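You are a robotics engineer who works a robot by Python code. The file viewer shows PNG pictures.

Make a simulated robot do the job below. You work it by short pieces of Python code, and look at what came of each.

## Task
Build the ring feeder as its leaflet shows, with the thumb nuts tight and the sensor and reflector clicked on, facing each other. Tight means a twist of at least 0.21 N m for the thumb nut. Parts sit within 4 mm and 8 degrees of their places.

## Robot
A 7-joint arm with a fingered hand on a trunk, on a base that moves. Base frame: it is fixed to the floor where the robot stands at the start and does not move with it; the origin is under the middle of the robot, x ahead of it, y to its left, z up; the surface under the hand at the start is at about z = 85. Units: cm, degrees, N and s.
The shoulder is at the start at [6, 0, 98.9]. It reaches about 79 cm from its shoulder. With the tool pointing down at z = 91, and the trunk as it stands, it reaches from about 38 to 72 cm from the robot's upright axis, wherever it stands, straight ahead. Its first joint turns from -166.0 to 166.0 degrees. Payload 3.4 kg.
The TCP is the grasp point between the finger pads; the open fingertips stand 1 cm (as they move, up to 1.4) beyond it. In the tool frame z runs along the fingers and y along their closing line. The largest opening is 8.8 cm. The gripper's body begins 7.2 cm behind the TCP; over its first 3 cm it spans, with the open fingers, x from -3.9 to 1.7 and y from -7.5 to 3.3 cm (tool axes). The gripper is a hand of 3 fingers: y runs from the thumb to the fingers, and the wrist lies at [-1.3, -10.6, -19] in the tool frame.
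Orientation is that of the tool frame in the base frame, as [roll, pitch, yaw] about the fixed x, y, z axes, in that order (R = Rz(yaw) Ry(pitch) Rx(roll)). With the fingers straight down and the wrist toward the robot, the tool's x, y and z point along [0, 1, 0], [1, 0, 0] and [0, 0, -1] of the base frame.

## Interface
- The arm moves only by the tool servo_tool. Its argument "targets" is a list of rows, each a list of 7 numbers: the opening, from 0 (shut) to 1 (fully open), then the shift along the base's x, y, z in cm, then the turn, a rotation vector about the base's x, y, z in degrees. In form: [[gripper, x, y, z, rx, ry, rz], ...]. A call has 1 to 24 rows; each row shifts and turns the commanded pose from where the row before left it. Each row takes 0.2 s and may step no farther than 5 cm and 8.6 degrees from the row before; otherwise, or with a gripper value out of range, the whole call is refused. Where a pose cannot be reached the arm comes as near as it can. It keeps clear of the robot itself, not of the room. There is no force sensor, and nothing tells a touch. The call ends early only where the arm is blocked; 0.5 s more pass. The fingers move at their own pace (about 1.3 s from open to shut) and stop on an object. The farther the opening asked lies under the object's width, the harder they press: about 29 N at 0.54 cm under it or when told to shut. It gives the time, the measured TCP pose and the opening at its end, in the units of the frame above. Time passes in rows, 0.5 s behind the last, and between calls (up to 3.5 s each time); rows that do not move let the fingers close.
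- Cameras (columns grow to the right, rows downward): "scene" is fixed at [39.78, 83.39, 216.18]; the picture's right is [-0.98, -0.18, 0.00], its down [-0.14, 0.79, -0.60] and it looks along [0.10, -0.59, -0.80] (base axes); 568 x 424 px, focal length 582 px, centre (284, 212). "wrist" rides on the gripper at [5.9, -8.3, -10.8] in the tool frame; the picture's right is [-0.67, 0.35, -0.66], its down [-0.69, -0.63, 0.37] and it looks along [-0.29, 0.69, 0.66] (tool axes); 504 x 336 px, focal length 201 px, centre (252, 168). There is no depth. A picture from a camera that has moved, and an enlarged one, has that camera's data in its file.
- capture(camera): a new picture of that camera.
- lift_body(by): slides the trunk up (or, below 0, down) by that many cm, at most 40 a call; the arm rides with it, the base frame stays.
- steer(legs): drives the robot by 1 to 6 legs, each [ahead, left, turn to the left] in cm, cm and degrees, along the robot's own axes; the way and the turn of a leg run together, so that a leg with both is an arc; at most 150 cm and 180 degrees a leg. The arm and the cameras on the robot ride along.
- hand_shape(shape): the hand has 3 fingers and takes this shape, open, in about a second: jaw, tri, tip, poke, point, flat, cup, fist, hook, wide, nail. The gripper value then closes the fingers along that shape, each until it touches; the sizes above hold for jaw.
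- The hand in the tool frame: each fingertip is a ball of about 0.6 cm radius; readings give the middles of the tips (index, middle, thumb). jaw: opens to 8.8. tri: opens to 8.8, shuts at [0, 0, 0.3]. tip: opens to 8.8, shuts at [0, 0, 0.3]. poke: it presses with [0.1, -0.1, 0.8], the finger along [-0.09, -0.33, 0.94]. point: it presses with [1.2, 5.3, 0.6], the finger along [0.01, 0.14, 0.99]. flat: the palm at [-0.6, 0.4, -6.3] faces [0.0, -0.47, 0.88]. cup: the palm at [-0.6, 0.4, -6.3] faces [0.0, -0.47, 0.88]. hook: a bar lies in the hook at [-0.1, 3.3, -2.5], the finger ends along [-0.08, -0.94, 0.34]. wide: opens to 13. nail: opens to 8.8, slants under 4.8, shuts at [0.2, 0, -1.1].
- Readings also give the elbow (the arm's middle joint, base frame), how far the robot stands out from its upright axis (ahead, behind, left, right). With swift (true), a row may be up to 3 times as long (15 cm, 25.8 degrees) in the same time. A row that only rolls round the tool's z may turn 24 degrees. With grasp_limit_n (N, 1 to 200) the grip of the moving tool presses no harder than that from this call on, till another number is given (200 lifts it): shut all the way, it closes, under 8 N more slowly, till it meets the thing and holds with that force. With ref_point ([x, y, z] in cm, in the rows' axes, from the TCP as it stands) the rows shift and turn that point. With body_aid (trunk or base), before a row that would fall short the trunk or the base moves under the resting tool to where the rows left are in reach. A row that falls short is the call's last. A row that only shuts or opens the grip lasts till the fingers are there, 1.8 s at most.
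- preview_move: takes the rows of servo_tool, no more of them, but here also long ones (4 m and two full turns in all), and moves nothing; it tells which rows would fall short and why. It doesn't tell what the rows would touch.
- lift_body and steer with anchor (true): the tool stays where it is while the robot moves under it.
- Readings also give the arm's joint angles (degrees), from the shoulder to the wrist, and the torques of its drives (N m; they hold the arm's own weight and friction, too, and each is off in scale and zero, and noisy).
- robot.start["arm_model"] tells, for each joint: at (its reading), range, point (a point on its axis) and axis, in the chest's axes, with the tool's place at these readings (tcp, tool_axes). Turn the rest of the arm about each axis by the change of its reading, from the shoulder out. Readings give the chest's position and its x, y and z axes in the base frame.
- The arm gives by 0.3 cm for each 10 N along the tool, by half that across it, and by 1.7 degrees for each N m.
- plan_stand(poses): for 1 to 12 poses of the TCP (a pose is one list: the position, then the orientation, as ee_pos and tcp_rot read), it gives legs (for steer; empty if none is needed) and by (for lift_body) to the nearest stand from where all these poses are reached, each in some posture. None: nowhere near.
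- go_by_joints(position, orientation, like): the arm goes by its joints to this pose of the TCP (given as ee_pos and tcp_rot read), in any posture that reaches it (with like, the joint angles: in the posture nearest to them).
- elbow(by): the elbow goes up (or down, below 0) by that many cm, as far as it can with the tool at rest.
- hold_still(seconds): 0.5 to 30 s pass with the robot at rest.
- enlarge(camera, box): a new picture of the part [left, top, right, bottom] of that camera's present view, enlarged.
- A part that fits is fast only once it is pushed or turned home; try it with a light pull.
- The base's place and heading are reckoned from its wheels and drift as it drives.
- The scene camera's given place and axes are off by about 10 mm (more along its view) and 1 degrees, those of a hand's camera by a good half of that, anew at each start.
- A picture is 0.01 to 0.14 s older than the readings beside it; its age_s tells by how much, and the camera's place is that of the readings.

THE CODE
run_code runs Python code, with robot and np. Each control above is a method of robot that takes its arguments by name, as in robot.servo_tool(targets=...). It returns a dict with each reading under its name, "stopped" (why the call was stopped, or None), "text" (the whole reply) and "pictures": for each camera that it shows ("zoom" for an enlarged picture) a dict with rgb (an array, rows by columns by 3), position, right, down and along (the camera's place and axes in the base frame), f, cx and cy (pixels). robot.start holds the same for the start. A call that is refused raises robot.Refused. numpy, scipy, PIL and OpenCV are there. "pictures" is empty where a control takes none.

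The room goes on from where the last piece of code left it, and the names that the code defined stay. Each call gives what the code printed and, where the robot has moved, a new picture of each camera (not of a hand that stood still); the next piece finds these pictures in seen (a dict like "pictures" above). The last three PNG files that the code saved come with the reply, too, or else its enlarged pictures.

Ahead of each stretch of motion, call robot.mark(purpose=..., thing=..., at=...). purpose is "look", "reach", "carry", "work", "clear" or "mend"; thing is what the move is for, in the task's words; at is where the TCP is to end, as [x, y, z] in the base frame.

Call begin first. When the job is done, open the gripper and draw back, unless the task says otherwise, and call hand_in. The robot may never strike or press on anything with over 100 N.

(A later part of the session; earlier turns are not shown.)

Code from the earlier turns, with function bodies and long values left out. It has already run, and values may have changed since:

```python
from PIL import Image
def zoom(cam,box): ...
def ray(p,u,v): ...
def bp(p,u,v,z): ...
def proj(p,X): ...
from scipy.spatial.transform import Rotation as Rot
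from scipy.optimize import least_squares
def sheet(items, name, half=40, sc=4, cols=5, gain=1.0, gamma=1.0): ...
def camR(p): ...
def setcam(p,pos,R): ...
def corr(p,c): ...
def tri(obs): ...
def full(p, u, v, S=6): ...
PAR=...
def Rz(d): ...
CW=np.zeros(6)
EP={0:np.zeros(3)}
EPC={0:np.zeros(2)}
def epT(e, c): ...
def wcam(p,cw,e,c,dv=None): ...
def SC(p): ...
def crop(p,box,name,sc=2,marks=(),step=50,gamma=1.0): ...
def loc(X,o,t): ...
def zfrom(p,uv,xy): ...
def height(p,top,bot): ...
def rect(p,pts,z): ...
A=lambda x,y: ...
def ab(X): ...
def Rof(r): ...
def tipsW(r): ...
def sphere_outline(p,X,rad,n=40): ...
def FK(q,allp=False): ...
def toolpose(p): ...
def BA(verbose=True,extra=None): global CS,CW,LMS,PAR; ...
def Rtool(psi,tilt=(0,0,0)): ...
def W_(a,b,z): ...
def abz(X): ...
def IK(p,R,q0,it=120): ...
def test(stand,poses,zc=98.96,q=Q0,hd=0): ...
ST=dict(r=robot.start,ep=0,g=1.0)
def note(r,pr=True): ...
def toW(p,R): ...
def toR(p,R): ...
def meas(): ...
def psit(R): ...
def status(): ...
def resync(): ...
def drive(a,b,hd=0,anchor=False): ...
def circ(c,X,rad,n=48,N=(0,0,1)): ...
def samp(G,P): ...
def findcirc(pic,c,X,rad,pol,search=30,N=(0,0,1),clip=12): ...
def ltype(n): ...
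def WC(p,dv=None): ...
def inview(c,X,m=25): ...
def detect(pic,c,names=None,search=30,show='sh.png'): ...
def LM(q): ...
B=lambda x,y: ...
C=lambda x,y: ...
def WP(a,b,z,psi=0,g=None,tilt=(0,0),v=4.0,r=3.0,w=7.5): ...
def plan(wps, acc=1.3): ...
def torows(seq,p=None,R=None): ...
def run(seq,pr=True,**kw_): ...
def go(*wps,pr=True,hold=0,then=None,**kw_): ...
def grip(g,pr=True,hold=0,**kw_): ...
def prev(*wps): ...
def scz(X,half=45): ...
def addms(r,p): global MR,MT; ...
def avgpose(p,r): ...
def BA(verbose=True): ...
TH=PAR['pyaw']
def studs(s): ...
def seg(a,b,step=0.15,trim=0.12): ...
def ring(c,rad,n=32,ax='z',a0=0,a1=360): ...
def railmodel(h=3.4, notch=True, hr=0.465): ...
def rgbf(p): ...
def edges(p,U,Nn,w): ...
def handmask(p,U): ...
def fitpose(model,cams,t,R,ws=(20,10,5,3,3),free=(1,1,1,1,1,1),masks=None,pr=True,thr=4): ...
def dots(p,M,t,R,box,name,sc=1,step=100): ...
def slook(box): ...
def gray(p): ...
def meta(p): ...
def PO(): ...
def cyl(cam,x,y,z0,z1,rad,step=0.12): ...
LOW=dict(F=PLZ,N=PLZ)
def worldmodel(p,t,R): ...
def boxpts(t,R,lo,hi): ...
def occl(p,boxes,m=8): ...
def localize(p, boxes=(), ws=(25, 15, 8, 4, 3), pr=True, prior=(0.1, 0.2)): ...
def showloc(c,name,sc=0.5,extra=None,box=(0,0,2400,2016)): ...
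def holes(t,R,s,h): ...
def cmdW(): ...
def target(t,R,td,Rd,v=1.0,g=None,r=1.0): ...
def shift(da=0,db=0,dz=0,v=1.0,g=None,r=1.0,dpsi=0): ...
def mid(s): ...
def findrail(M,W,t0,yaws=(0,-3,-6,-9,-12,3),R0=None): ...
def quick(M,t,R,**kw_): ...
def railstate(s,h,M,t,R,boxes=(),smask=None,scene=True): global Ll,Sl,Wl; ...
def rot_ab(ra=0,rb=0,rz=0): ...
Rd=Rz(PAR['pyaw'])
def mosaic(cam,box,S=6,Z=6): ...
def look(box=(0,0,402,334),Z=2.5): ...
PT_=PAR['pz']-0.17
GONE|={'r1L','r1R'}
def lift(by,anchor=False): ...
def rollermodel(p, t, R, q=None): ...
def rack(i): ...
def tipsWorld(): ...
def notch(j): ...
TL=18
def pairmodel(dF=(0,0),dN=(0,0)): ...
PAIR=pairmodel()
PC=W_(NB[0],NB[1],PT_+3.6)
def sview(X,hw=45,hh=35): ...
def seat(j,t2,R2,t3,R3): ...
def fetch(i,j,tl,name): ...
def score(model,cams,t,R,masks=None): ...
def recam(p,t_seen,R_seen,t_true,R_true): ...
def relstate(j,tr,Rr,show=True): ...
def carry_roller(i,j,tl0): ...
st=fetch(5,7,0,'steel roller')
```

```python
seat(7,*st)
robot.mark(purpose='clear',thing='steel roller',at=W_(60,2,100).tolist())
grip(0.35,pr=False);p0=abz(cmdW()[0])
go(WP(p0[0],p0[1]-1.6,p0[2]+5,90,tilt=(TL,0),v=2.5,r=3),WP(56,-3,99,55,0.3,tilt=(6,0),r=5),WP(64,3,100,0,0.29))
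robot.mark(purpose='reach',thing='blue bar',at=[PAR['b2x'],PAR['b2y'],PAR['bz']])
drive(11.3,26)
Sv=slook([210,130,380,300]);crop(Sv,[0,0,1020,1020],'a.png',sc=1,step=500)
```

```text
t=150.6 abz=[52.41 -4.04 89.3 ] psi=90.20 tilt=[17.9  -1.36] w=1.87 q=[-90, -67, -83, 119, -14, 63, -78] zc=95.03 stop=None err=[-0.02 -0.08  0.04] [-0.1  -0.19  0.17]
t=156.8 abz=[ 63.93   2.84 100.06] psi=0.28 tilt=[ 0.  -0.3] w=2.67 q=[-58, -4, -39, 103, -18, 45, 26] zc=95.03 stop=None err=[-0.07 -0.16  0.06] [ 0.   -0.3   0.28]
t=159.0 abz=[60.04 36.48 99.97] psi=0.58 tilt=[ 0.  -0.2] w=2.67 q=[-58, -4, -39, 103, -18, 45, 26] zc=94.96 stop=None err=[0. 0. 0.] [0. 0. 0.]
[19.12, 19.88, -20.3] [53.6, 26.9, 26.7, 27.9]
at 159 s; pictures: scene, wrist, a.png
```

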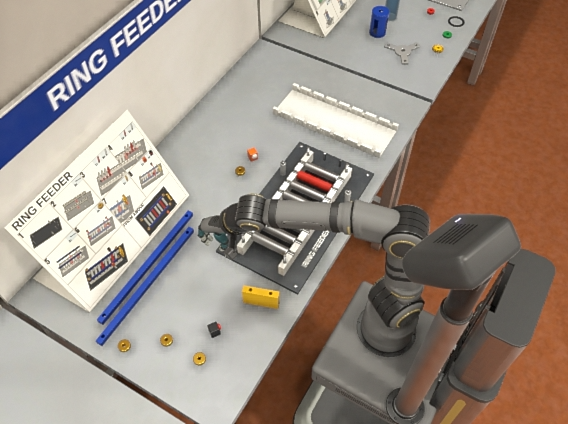

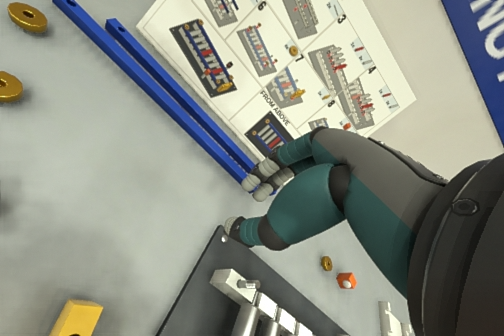

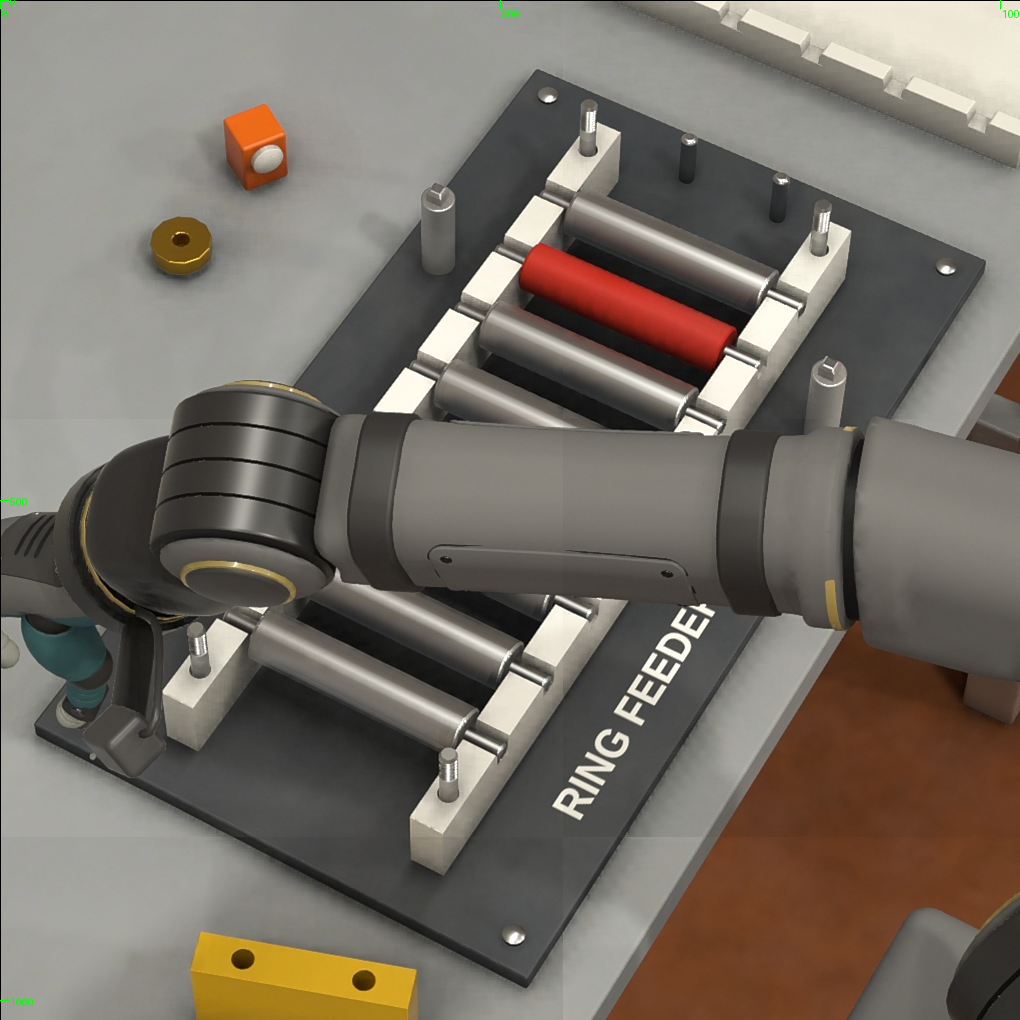

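```python
W=look(Z=4)
D=detect(W,W,names=['scFL','nut0','nut1','nut2','b2L','b1L','tipFL','b1R','b2R'],search=45)
```

```text
{'scFL': (1.0, -0.5, [9.0, -7.1]), 'nut0': (1.0, -0.8, [0.3, -9.5]), 'nut1': (1.0, -0.2, [9.2, 3.8]), 'b2L': (1.0, -1.0, [4.2, 0.1]), 'tipFL': (0.56, 1.5, [-17.5, 16.2]), 'b1R': (0.6, -1.3, [36.9, 36.4]), 'b2R': (0.62, -1.1, [22.6, 17.6])}
at 159 s; pictures: sh.png
```

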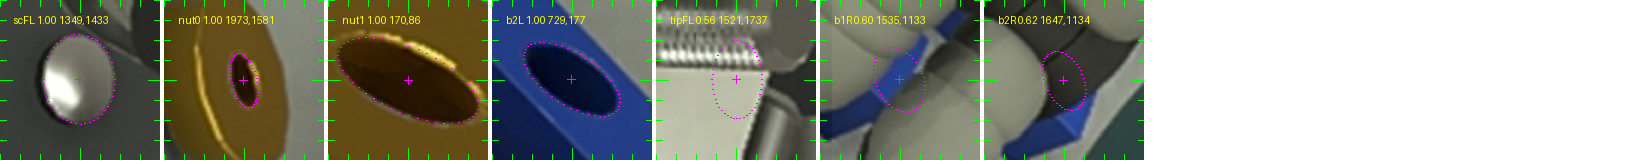

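```python
def solveEP(W,obs):
    ep=ST['ep'];ns=list(obs);X=np.array([LMS[n] for n in ns]);U=np.array([obs[n] for n in ns]);e0=EP[ep].copy()
    f=lambda x:np.r_[(proj(wcam(W['nom'],CW,x[:3],EPC[ep],x[3:]),X)-U).ravel()/1.0,x[3:6]/0.05,x[6:]/0.08,(x[:3]-e0)/2]
    s=least_squares(f,np.r_[e0,np.zeros(6)]);EP[ep]=s.x[:3];print('EP',e0.round(2),'->',s.x.round(2),'res',s.fun[:2*len(ns)].round(1))
solveEP(W,{n:D[n][0] for n in ('scFL','nut0','nut1','b2L')})
ST['cp'],ST['cR']=toolpose(W['nom']);status()
b2=abz([PAR['b2x'],PAR['b2y'],PAR['bz']]);b1=abz([PAR['b1x'],PAR['b1y'],PAR['bz']]);print(b2,b1,PAR['b2t']-TH,PAR['b1t']-TH)
F=studs('F');N=studs('N')
wps=[WP(b2[0]-3,b2[1]-1,b2[2]+7,0,r=5),WP(b2[0]+0.1,b2[1]+0.1,b2[2]+2.2,0,0.28,v=3)]
prev(*wps,WP(b2[0]+0.1,b2[1]+0.1,86.3,0,r=0),WP(b2[0]+0.1,b2[1]+0.1,92,0),WP(b2[0]-4,b2[1]-4,97,0),WP(F[0],F[1],97,0),WP(F[0],F[1],90.9,0))
prev(WP(N[0],N[1],97,0),WP(N[0],N[1],90.5,0))
Image.new('RGB',(8,8)).save('z.png')
```

```text
EP [ 0.54 -0.14 -0.31] -> [ 0.42  0.38 -0.64  0.   -0.   -0.   -0.01  0.03 -0.03] res [-0.6  0.3  0.7 -0.6 -0.  -0.3  0.2  0.5]
t=159.0 abz=[59.81 36.65 99.97] psi=0.25 tilt=[ 0.  -0.2] w=2.67 q=[-58, -4, -39, 103, -18, 45, 26] zc=94.96 stop=None err=[ 0.01 -0.05 -0.02] [-0.03  0.    0.01]
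[77.75524036 43.59562019 86.64153085] [74.35442147 47.94245246 86.64153085] 0.1280519352494487 0.2374893679009702
23 rows; every row is in reach
fingertips at the last pose, as now bent (base frame): [[60.1, -11.6, 90.6], [59.7, -12.9, 90.6], [56.3, -10.7, 90.7]]
12 rows; every row is in reach
fingertips at the last pose, as now bent (base frame): [[48.5, -7.3, 90.2], [48.1, -8.6, 90.2], [44.7, -6.4, 90.3]]
at 159 s; pictures: scene, wrist, z.png
```

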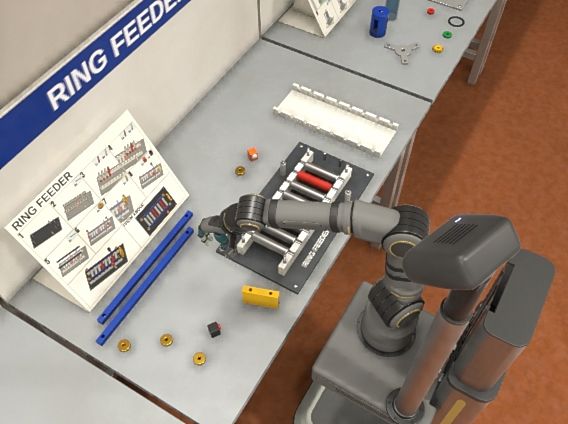

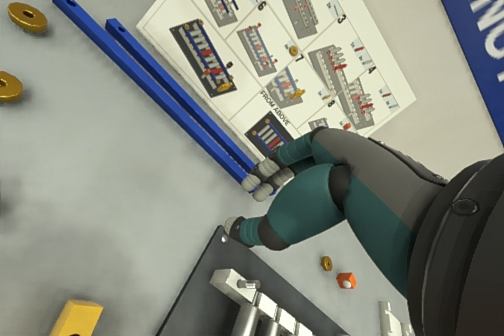

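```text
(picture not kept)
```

```python
go(*wps)
BAR=railmodel(1.6,False,0.48)
W=look(Z=3);tb,Rb=fitpose(BAR,[W],W_(*b2),Rz(PAR['b2t']),ws=(15,8,4,3));print(abz(tb)-b2,abz(toW(*toolpose(W['nom']))[0]),ST['r']['fingertips'])
dots(W,BAR,tb,Rb,np.array([0,0,2400,2000]),'a.png',sc=0.55,step=200)
```

```text
t=162.0 abz=[77.84 43.73 88.9 ] psi=0.35 tilt=[ 0.  -0.2] w=2.57 q=[-33, 50, -30, 53, 15, 45, 12] zc=94.9 stop=None err=[-0.01  0.04  0.06] [ 0.   -0.2   0.35]
fit [77.776 43.873 86.64 ] rot(a,b,z) [-0.58 -0.62 -0.28]  [398/487 med 0.46]
[ 0.02026504  0.27727539 -0.00112602] [77.85340263 43.76659151 88.92217167] [[0.47, 1.98, 0.32], [-0.91, 1.76, 0.39], [-0.02, -1.95, 0.22]]
at 162 s; pictures: scene, wrist, a.png
```

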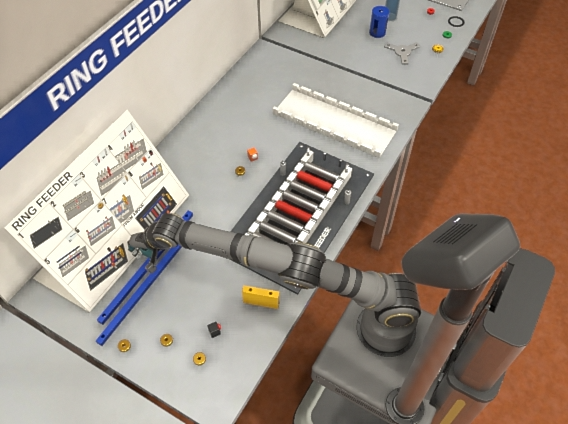

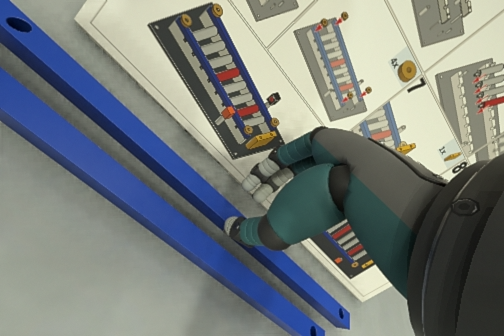

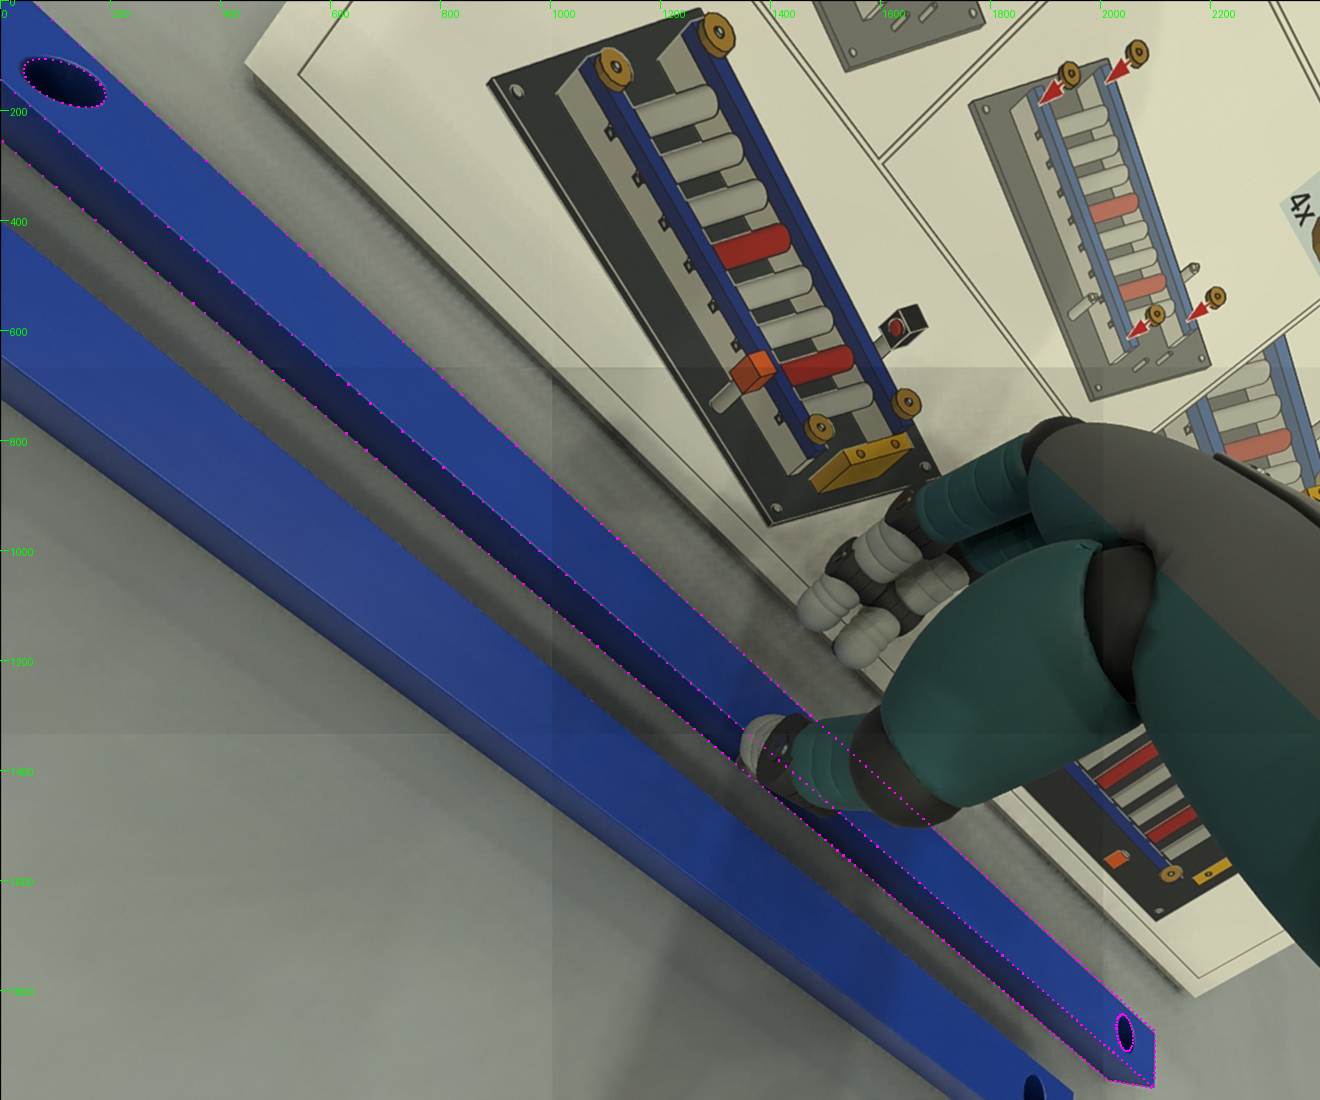

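```python
def barmodel(xn=0.8,xf=0.8,h=1.6,hr=0.48,L=19.0):
    E=[seg((-xn,-19,0),(-xn,19,0),0.25),seg((xf,-19,0),(xf,19,0),0.25),seg((-0.8,-19,-h),(-0.8,19,-h),0.25)]
    E+=[ring((0,s*17.2,0),hr) for s in (-1,1)]+[seg((-0.8,s*L,0),(0.8,s*L,0)) for s in (-1,1)]
    return np.vstack(E)
def fitshape(mf,q0,p,t,R,ws=(4,3),fix=()):
    q=np.array(q0,float)
    for w in ws:
        M=mf(*q);X=M[:,:3]@R.T+t;U=proj(p,X);Tn=proj(p,X+0.01*M[:,3:]@R.T)-U;Tn/=np.linalg.norm(Tn,axis=1)[:,None];Nn=np.stack([Tn[:,1],-Tn[:,0]],1)
        H,Wd=p['rgb'].shape[:2];ok=(U[:,0]>4)&(U[:,0]<Wd-4)&(U[:,1]>4)&(U[:,1]<H-4)&handmask(p,U)
        off,st_=edges(p,U[ok],Nn[ok],w);Q=U[ok]+off[:,None]*Nn[ok];g=st_>4
        def res(x):
            R2=R@Rot.from_rotvec(np.radians(x[3:6])).as_matrix();return np.r_[(((proj(p,mf(*x[6:])[ok,:3]@R2.T+t+R@x[:3])-Q)*Nn[ok]).sum(1))[g]/0.7,(x[6:]-q0)/0.05,[x[i]*1e3 for i in fix]]
        s=least_squares(res,np.r_[np.zeros(6),q],loss='cauchy');t=t+R@s.x[:3];R=R@Rot.from_rotvec(np.radians(s.x[3:6])).as_matrix();q=s.x[6:]
    print(q.round(3),abz(t).round(3),np.degrees(Rot.from_matrix(Rz(-TH)@R).as_rotvec()).round(2),np.median(np.abs(s.fun[:g.sum()]))*0.7);return q,t,R
W6x=look((0,0,402,336),Z=6)
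q,t_,R_=fitshape(barmodel,[.8,.8,1.6,.48,19],W6x,W_(*b2),Rz(PAR['b2t']),ws=(15,8,4,3,3))
c1=dots(W6x,barmodel(*q),t_,R_,np.array([0,0,330,330]),None,sc=2.6);c2=dots(W6x,barmodel(*q),t_,R_,np.array([1850,1700,2150,2000]),None,sc=2.86)
im=Image.new('RGB',(1716,858));im.paste(c1,(0,0));im.paste(c2,(858,0));im.save('a.png')
```

```text
[ 0.787  0.785  1.54   0.482 18.976] [77.702 43.638 86.742] [ 0.09 -0.1   0.08] 0.1360084382103794
at 162 s; pictures: a.png
```

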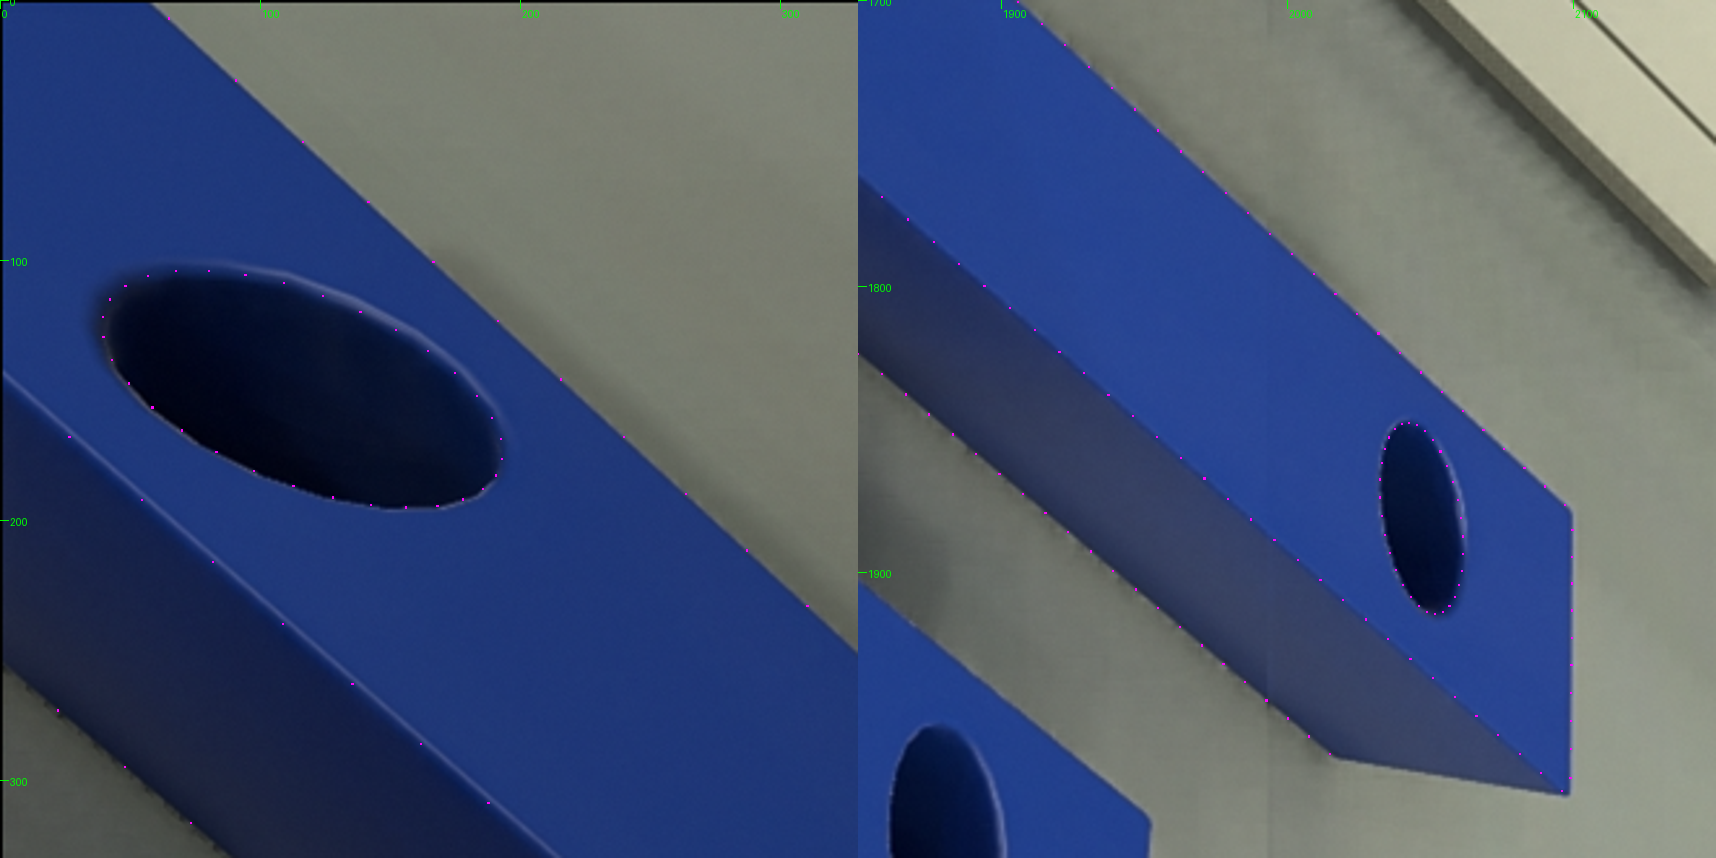

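```python
BAR=barmodel(0.787,0.785,1.54,0.482,18.98)
go(shift(0.05,-0.03,-2.58,v=1.3),then=0.0,hold=1,grasp_limit_n=10);print(ST['r']['fingertips'])
assert 0.6<ST['r']['width']<1.6
GONE|={'b2L','b2R'}
p0=abz(cmdW()[0]);zh=F[2]+1.2+1.3
robot.mark(purpose='carry',thing='blue bar',at=W_(F[0],F[1],90.9).tolist())
go(WP(p0[0],p0[1],p0[2]+4.5,0,v=1.6,r=2.5),WP(p0[0]-6,p0[1]-6,zh+2,0,v=2.8,r=5),WP(F[0]+2,F[1]+4,zh+2,0,v=3,r=4),WP(F[0]+0.17,F[1]+0.1,zh,0,tilt=(-1,0),v=2))
Image.new('RGB',(8,8)).save('z.png')
```

```text
t=164.2 abz=[77.87 43.73 86.22] psi=0.35 tilt=[ 0.  -0.1] w=1.37 q=[-33, 52, -29, 56, 16, 41, 12] zc=94.9 stop=None err=[-0.03  0.07 -0.04] [ 0.   -0.1   0.35]
[[0.47, 1.06, 0.21], [-0.9, 1.24, 0.25], [0.01, -1.35, 0.29]]
t=168.9 abz=[58.79  9.92 95.33] psi=0.05 tilt=[-1.   0.1] w=1.16 q=[-10, 4, -40, 105, 28, 42, -46] zc=94.95 stop=None err=[ 0.03 -0.13 -0.01] [-0.    0.1   0.05]
at 169 s; pictures: scene, wrist, z.png
```

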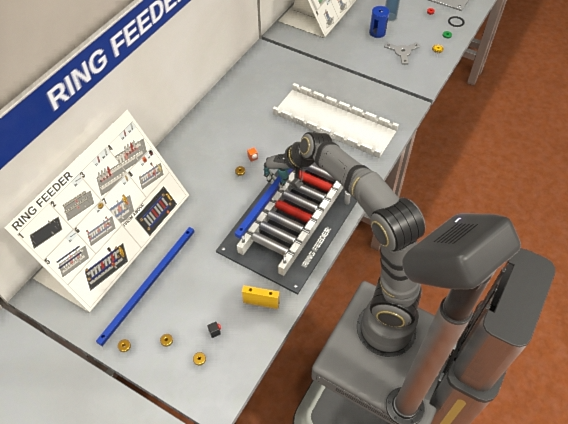

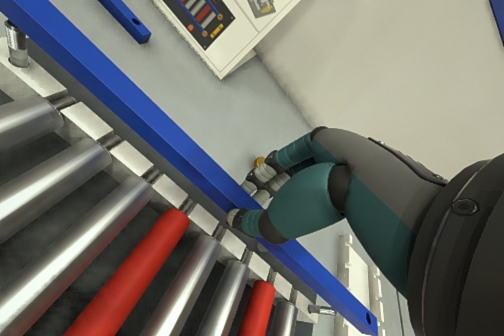

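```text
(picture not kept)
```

```python
WM0=worldmodel
EXTRA=dict(M=None)
def worldmodel(p,t,R):
    M=WM0(p,t,R)
    if EXTRA['M'] is None: return M
    o,Rp=PO();E=EXTRA['M'];return np.vstack([M,np.c_[(E[:,:3]-o)@Rp,E[:,3:]@Rp]])
def wmod(M,t,R): return np.c_[M[:,:3]@R.T+t,M[:,3:]@R.T]
EXTRA['M']=wmod(PAIR,PC,Rd)
ROLLS=[boxpts(W_(*notch(i)),Rz(TH+90),(-1.1,-5.2,0),(1.1,5.2,1.1)) for i in range(8)]
def barstate(s,t,R,boxes=(),yaws=(0,-2,2,-4,4),show=True):
    global Wl,Ll,Sl
    Wl=look(Z=3.5);t,R=findrail(BAR,Wl,t,R0=R,yaws=yaws)
    Ll=localize(Wl,[boxpts(t,R,(-.8,-19,-1.6),(.8,19,0))]+ROLLS+list(boxes),prior=(0.04,0.08))
    D=camR(Ll)@camR(Wl).T;t=Ll['position']+D@(t-Wl['position']);R=D@R
    Sl=sview(t+R@[0,13,0]);mk=[None,lambda M,U:M[:,1]>7]
    t,R=fitpose(BAR,[Ll,Sl],t,R,ws=(15,8,4,3),masks=mk);holes(t,R,s,1.6)
    if show:
        X=BAR[:,:3]@R.T+t;X=X[(X-Ll['position'])@Ll['along']>2]
        c1=showloc(Ll,None,sc=0.4,extra=X,box=(0,0,2400,2000));c2=dots(Sl,BAR,t,R,np.array([0,0,540,420]),None,sc=1.5)
        im=Image.new('RGB',(960+810,800));im.paste(c1,(0,0));im.paste(c2,(960,0));im.save('a.png')
    else: Image.new('RGB',(8,8)).save('z.png')
    return t,R
pt,Rt=cmdW();t,R=barstate('F',pt+Rt@[-0.1,-0.15,-0.45],rot_ab(-1)@Rd)
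```

```text
score 0.99 fit [58.626  9.975 95.693] rot(a,b,z) [-1.92 -0.12 -0.81]  [395/395 med 0.16]
loc shift [-0.1   -0.148 -0.067] [ 0.04 -0.47  0.07] [409/525 med 0.64]
fit [58.62   9.971 95.692] rot(a,b,z) [-2.04 -0.55 -0.88]  [390/395 med 0.19] [184/186 med 0.15]
L bottom of hole - stud tip [ 0.311 -0.057  0.645]
R bottom of hole - stud tip [-0.226 -0.024  1.87 ]
at 169 s; pictures: a.png
```

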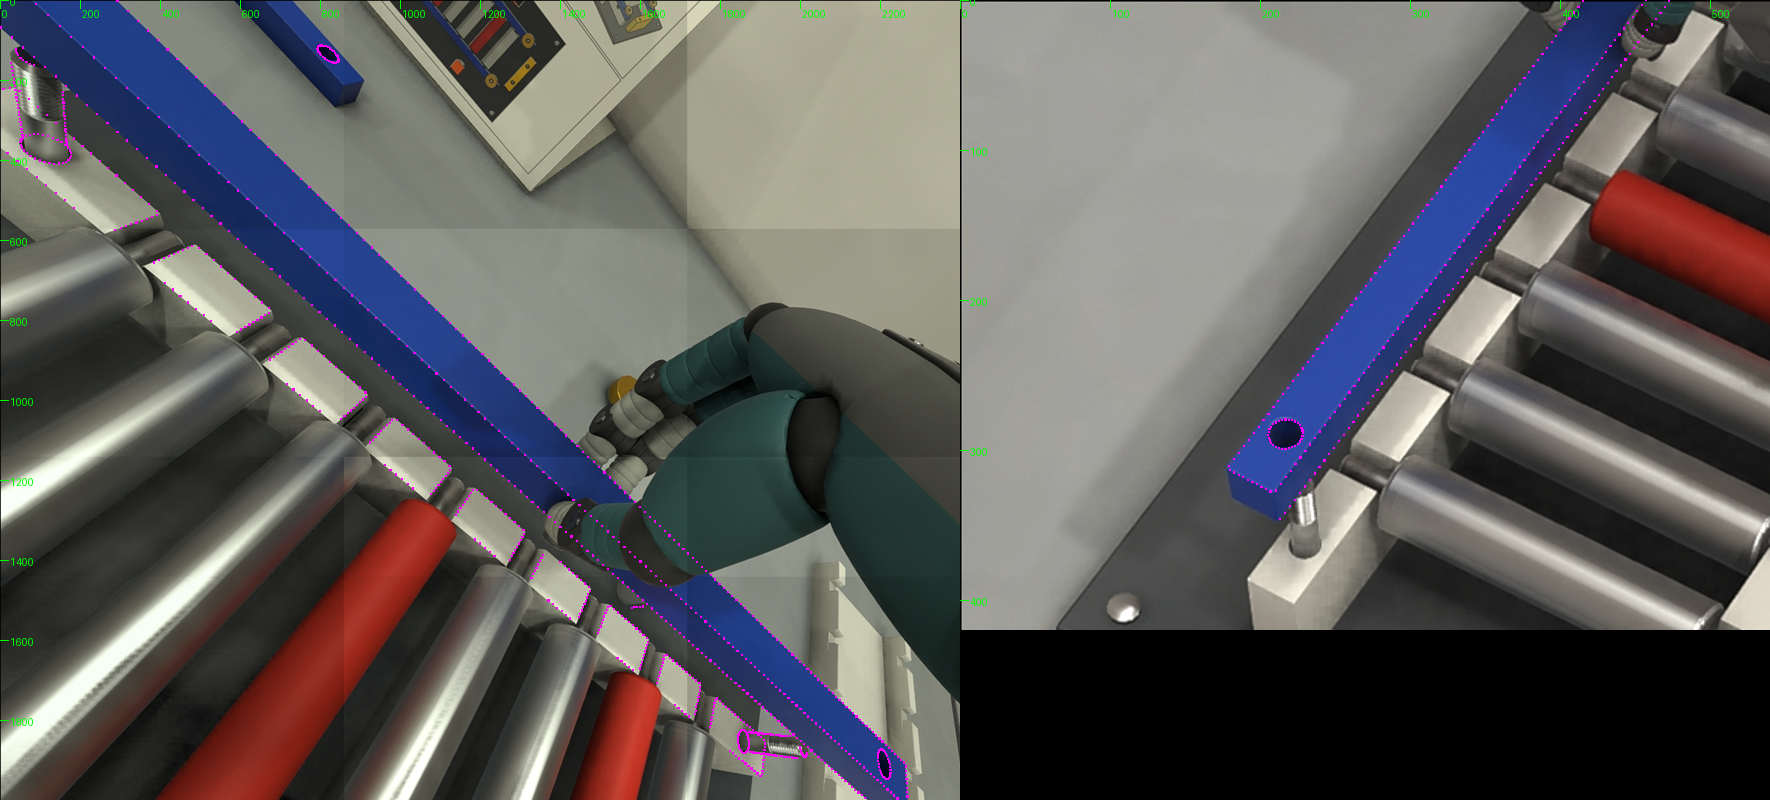

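```python
go(shift(-0.30,0.04,-0.25,v=0.25,r=0.1),shift(-0.30,0.04,-1.12,v=0.4))
t,R=barstate('F',t+Rz(TH)@[-0.3,0.04,-1.12],R,show=False)
```

```text
t=170.3 abz=[58.35 10.06 94.13] psi=0.05 tilt=[-0.9  0.1] w=1.16 q=[-10, 3, -40, 108, 29, 40, -47] zc=94.95 stop=None err=[-0.12 -0.03 -0.09] [0.1  0.1  0.05]
score 0.56 fit [57.75   9.077 95.124] rot(a,b,z) [0.88 3.47 0.42]  [252/384 med 0.18]
loc shift [-0.015 -0.145  0.029] [ 0.   -0.33  0.14] [225/290 med 0.36]
fit [57.761  9.062 95.237] rot(a,b,z) [0.88 1.52 0.56]  [228/380 med 0.17] [4/186 med 2.19]
L bottom of hole - stud tip [-1.039 -0.875  1.071]
R bottom of hole - stud tip [-0.711 -0.862  0.535]
at 170 s; pictures: scene, wrist, z.png
```

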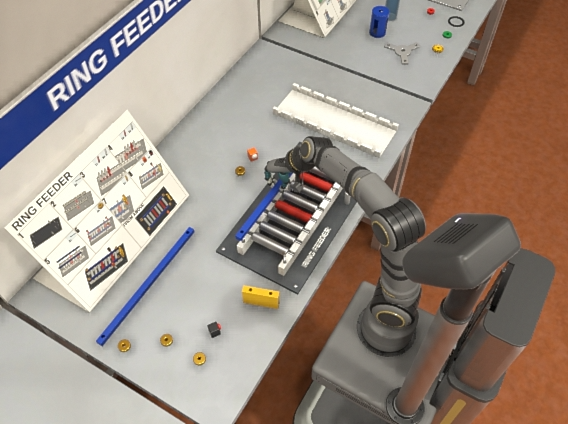

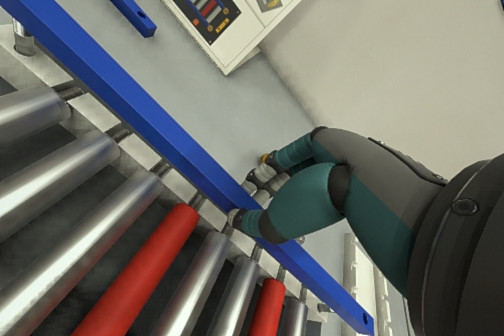

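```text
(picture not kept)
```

```python
def findrail(M,W,t0,yaws=None,R0=None):
    res=[];R0=Rd if R0 is None else R0
    for yaw,pit in [(0,0),(0,2),(-2,0),(2,0),(0,-2),(-2,2),(2,2),(-4,0),(4,0),(-2,-2),(2,-2),(0,4),(-7,0)]:
        t,R=fitpose(M,[W],t0,rot_ab(pit,0,yaw)@R0,ws=(50,25,12),free=(0,0,0,1,0,1),pr=False)
        t,R=fitpose(M,[W],t,R,ws=(15,8,4),pr=False);sc=score(M,[W],t,R)[0]-0.1*np.linalg.norm(t-t0);res.append((sc,t,R))
        if sc>0.88: break
    sc,t,R=max(res,key=lambda x:x[0]);print('score %.2f'%sc,end=' ');return fitpose(M,[W],t,R,ws=(3,3))
pt,Rt=cmdW();t,R=barstate('F',pt+Rt@[-0.1,-0.15,-0.38],rot_ab(-2)@Rd)
```

```text
score 0.97 fit [58.291 10.131 94.451] rot(a,b,z) [-0.83 -0.13 -1.09]  [391/392 med 0.18]
loc shift [-0.018 -0.155  0.038] [ 0.02 -0.31  0.16] [298/384 med 0.50]
fit [58.343 10.096 94.539] rot(a,b,z) [-0.92 -0.48 -1.02]  [392/392 med 0.15] [186/186 med 0.21]
L bottom of hole - stud tip [ 0.068  0.107 -0.17 ]
R bottom of hole - stud tip [-0.543  0.124  0.377]
at 170 s; pictures: a.png
```

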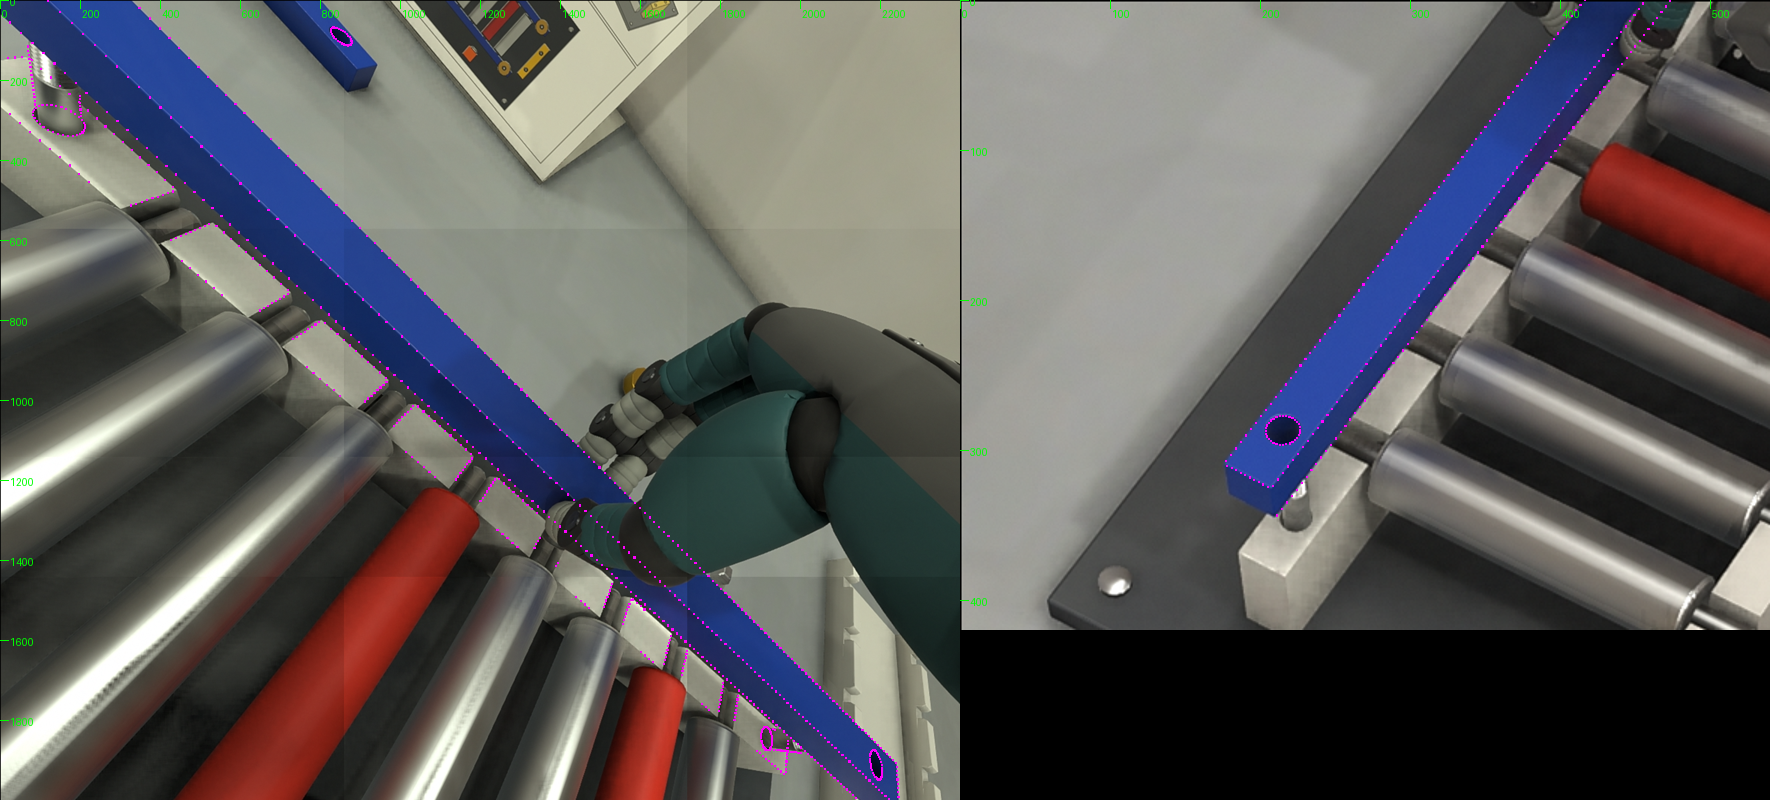

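```python
td=mid('F')+[0,0,t[2]-0.12-mid('F')[2]];Rp=rot_ab(-0.92,-0.48)@Rd
w=target(t,R,td,Rp,v=0.15);w['w']=0.5
go(w)
t,R=barstate('F',td,rot_ab(-1.5)@Rd,show=False)
```

```text
t=171.4 abz=[58.67 10.   94.16] psi=1.05 tilt=[-0.9  -0.02] w=1.17 q=[-10, 4, -40, 107, 32, 41, -50] zc=94.95 stop=None err=[-0.05  0.05  0.06] [ 0.11 -0.    0.04]
score 0.98 fit [58.589 10.017 94.407] rot(a,b,z) [-2.38 -0.19  0.1 ]  [391/395 med 0.16]
loc shift [-0.031 -0.156 -0.048] [-0.01 -0.29  0.07] [336/419 med 0.47]
fit [58.664  9.891 94.346] rot(a,b,z) [-2.62 -0.74 -0.01]  [361/396 med 0.28] [165/186 med 0.30]
L bottom of hole - stud tip [ 0.1   -0.158 -0.875]
R bottom of hole - stud tip [ 0.083 -0.115  0.699]
at 171 s; pictures: scene, wrist, z.png
```

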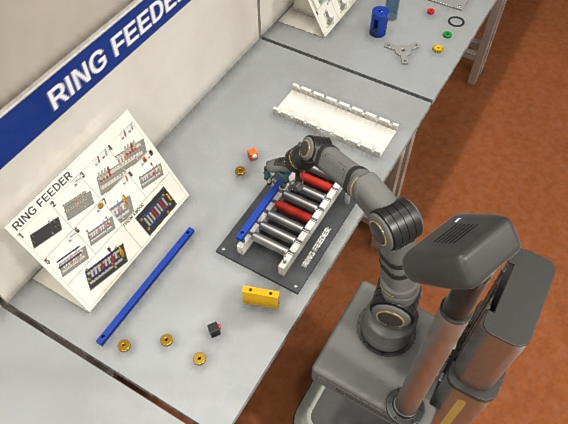

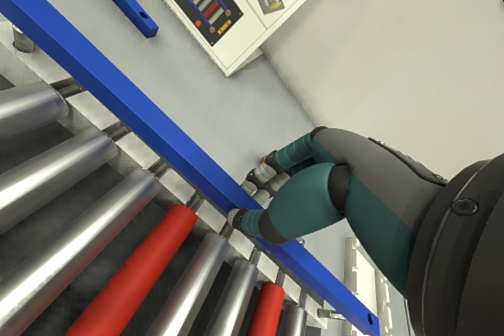

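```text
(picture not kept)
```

```python
w1=shift(-0.05,0.06,-0.2,v=0.2,r=0.1);w2=shift(-0.05,0.06,-1.0,v=0.3);w2['R']=rot_ab(1.5)@w2['R'];w2['w']=0.6
go(w1,w2)
t,R=barstate('F',t+Rz(TH)@[-0.05,0.06,-1.0],rot_ab(-1.1)@Rd,show=False)
```

```text
t=172.9 abz=[58.71 10.02 92.96] psi=1.05 tilt=[0.6  0.11] w=1.06 q=[-8, 6, -39, 108, 36, 40, -53] zc=94.95 stop=None err=[ 0.04  0.   -0.14] [0.1  0.13 0.04]
score 0.99 fit [58.581 10.005 93.274] rot(a,b,z) [0.24 0.21 0.31]  [393/396 med 0.17]
loc shift [-0.042 -0.103 -0.049] [-0.07 -0.42  0.16] [209/249 med 0.32]
fit [58.604 10.059 93.335] rot(a,b,z) [ 0.08 -0.29  0.41]  [395/397 med 0.26] [184/186 med 0.19]
L bottom of hole - stud tip [-0.103  0.103 -1.078]
R bottom of hole - stud tip [ 0.141  0.111 -1.123]
at 173 s; pictures: scene, wrist, z.png
```

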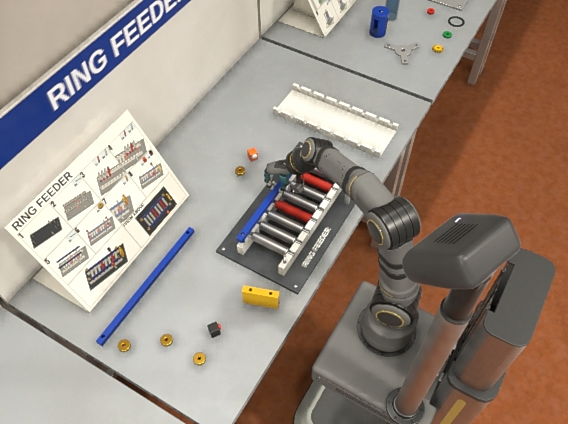

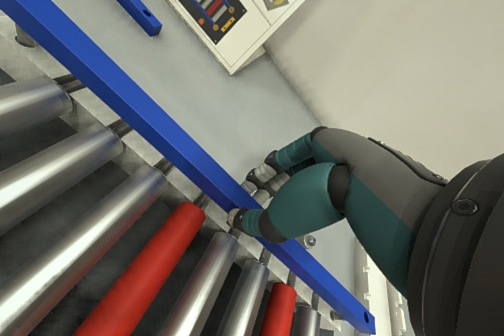

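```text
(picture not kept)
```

```python
td=np.array([*mid('F')[:2],PT_+3.6+1.57])
go(target(t,R,td+[0,0,1.2],Rd,v=0.7,r=0.3),target(t,R,td,Rd,v=0.7))
t,R=barstate('F',td,Rd,show=False)
assert abs(t[2]-td[2])<0.25
LOW['F']=5.2
robot.mark(purpose='clear',thing='blue bar',at=(cmdW()[0]+[0,0,4]).tolist())
grip(0.32,pr=False);p0=abz(cmdW()[0])
robot.mark(purpose='reach',thing='blue bar',at=W_(*b1).tolist())
go(WP(p0[0],p0[1],p0[2]+5,0,v=3,r=3),WP(b1[0]-3,b1[1]-7,95.5,0,r=6),WP(b1[0]+0.17,b1[1]+0.05,b1[2]+2.2,0,v=3))
W=look(Z=3.5);tb,Rb=fitpose(BAR,[W],W_(*b1),Rz(PAR['b1t']),ws=(15,8,4,3));print(abz(tb)-b1,abz(toW(*toolpose(W['nom']))[0]),ST['r']['fingertips'])
```

```text
t=174.0 abz=[58.61 10.08 90.95] psi=0.45 tilt=[0.3 0.2] w=1.06 q=[-8, 7, -39, 110, 39, 38, -56] zc=94.95 stop=None err=[-0.04  0.17 -0.04] [-0.12 -0.07 -0.16]
score 0.95 fit [58.424 10.005 91.342] rot(a,b,z) [ 0.11  0.33 -0.04]  [377/397 med 0.20]
loc shift [ 0.315 -0.417 -0.197] [-0.04  0.01  0.04] [51/64 med 0.44]
fit [58.615  9.962 91.329] rot(a,b,z) [ 0.12 -0.18  0.03]  [291/390 med 0.44] [166/186 med 0.24]
L bottom of hole - stud tip [ 0.018  0.007 -3.069]
R bottom of hole - stud tip [ 0.036  0.015 -3.143]
t=179.5 abz=[74.57 48.01 88.78] psi=0.05 tilt=[-0.  0.] w=2.54 q=[-40, 46, -30, 60, 9, 43, 20] zc=94.92 stop=None err=[ 0.04  0.02 -0.06] [-0.    0.    0.05]
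fit [74.225 47.956 86.616] rot(a,b,z) [ 0.02 -0.3   0.04]  [463/475 med 0.18]
[-0.12975516  0.01394241 -0.0259168 ] [74.614881   48.03657953 88.75568698] [[0.52, 2.08, 0.45], [-0.91, 1.96, 0.29], [0.0, -2.04, 0.27]]
at 180 s; pictures: scene, wrist, z.png
```

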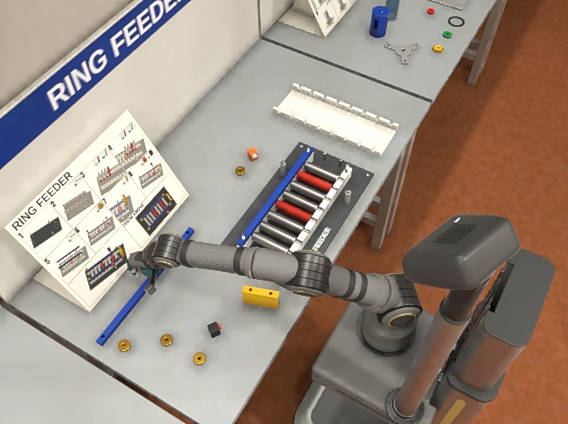

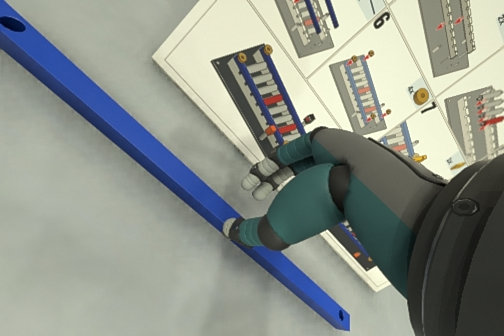

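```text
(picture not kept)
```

```python
go(shift(-0.2,0.02,-2.5,v=1.3),then=0.0,hold=1,grasp_limit_n=10);print(ST['r']['fingertips'])
assert 0.6<ST['r']['width']<1.6
GONE|={'b1L','b1R'}
p0=abz(cmdW()[0]);zh=N[2]+1.2+1.15
robot.mark(purpose='carry',thing='blue bar',at=W_(N[0],N[1],90.9).tolist())
go(WP(p0[0],p0[1],p0[2]+5,0,v=1.6,r=2.5),WP(p0[0]-6,p0[1]-7,zh+2.2,0,v=2.8,r=5),WP(N[0]+3,N[1]+4,zh+2,0,v=3.2,r=4),WP(N[0]+0.17,N[1]+0.1,zh,0,tilt=(-1,0),v=2))
FB=boxpts(np.array([*mid('F')[:2],PT_+5.2]),Rd,(-.8,-19,-1.6),(.8,19,0))
PN=PAIR[PAIR[:,0]<0];EXTRA['M']=np.vstack([wmod(PN,PC,Rd),wmod(BAR[BAR[:,2]>-0.01],np.array([*mid('F')[:2],PT_+5.2]),Rd)])
pt,Rt=cmdW();t,R=barstate('N',pt+Rt@[-0.1,-0.15,-0.38],rot_ab(-1)@Rd)
```

```text
t=181.8 abz=[74.35 48.06 86.31] psi=0.05 tilt=[-0.  0.] w=0.77 q=[-41, 47, -30, 64, 9, 39, 21] zc=94.92 stop=None err=[ 0.02  0.05 -0.03] [-0.    0.    0.05]
[[0.42, 1.01, 0.36], [-0.81, 1.15, 0.33], [0.01, -1.3, 0.3]]
t=187.1 abz=[46.3  10.03 95.24] psi=0.15 tilt=[-1.1 -0. ] w=0.67 q=[-32, -42, -53, 128, -27, 45, -11] zc=94.98 stop=None err=[-0.07 -0.02  0.05] [-0.1  -0.    0.15]
score 0.99 fit [46.167 10.064 95.581] rot(a,b,z) [-2.1   1.29  1.4 ]  [394/396 med 0.30]
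loc shift [ 0.039 -0.128  0.012] [-0.05 -0.21  0.12] [622/889 med 0.74]
fit [46.267  9.98  95.614] rot(a,b,z) [-2.25  1.06  1.45]  [394/397 med 0.28] [184/186 med 0.15]
L bottom of hole - stud tip [-0.402 -0.06   0.508]
R bottom of hole - stud tip [ 0.478 -0.015  1.852]
at 187 s; pictures: scene, wrist, a.png
```

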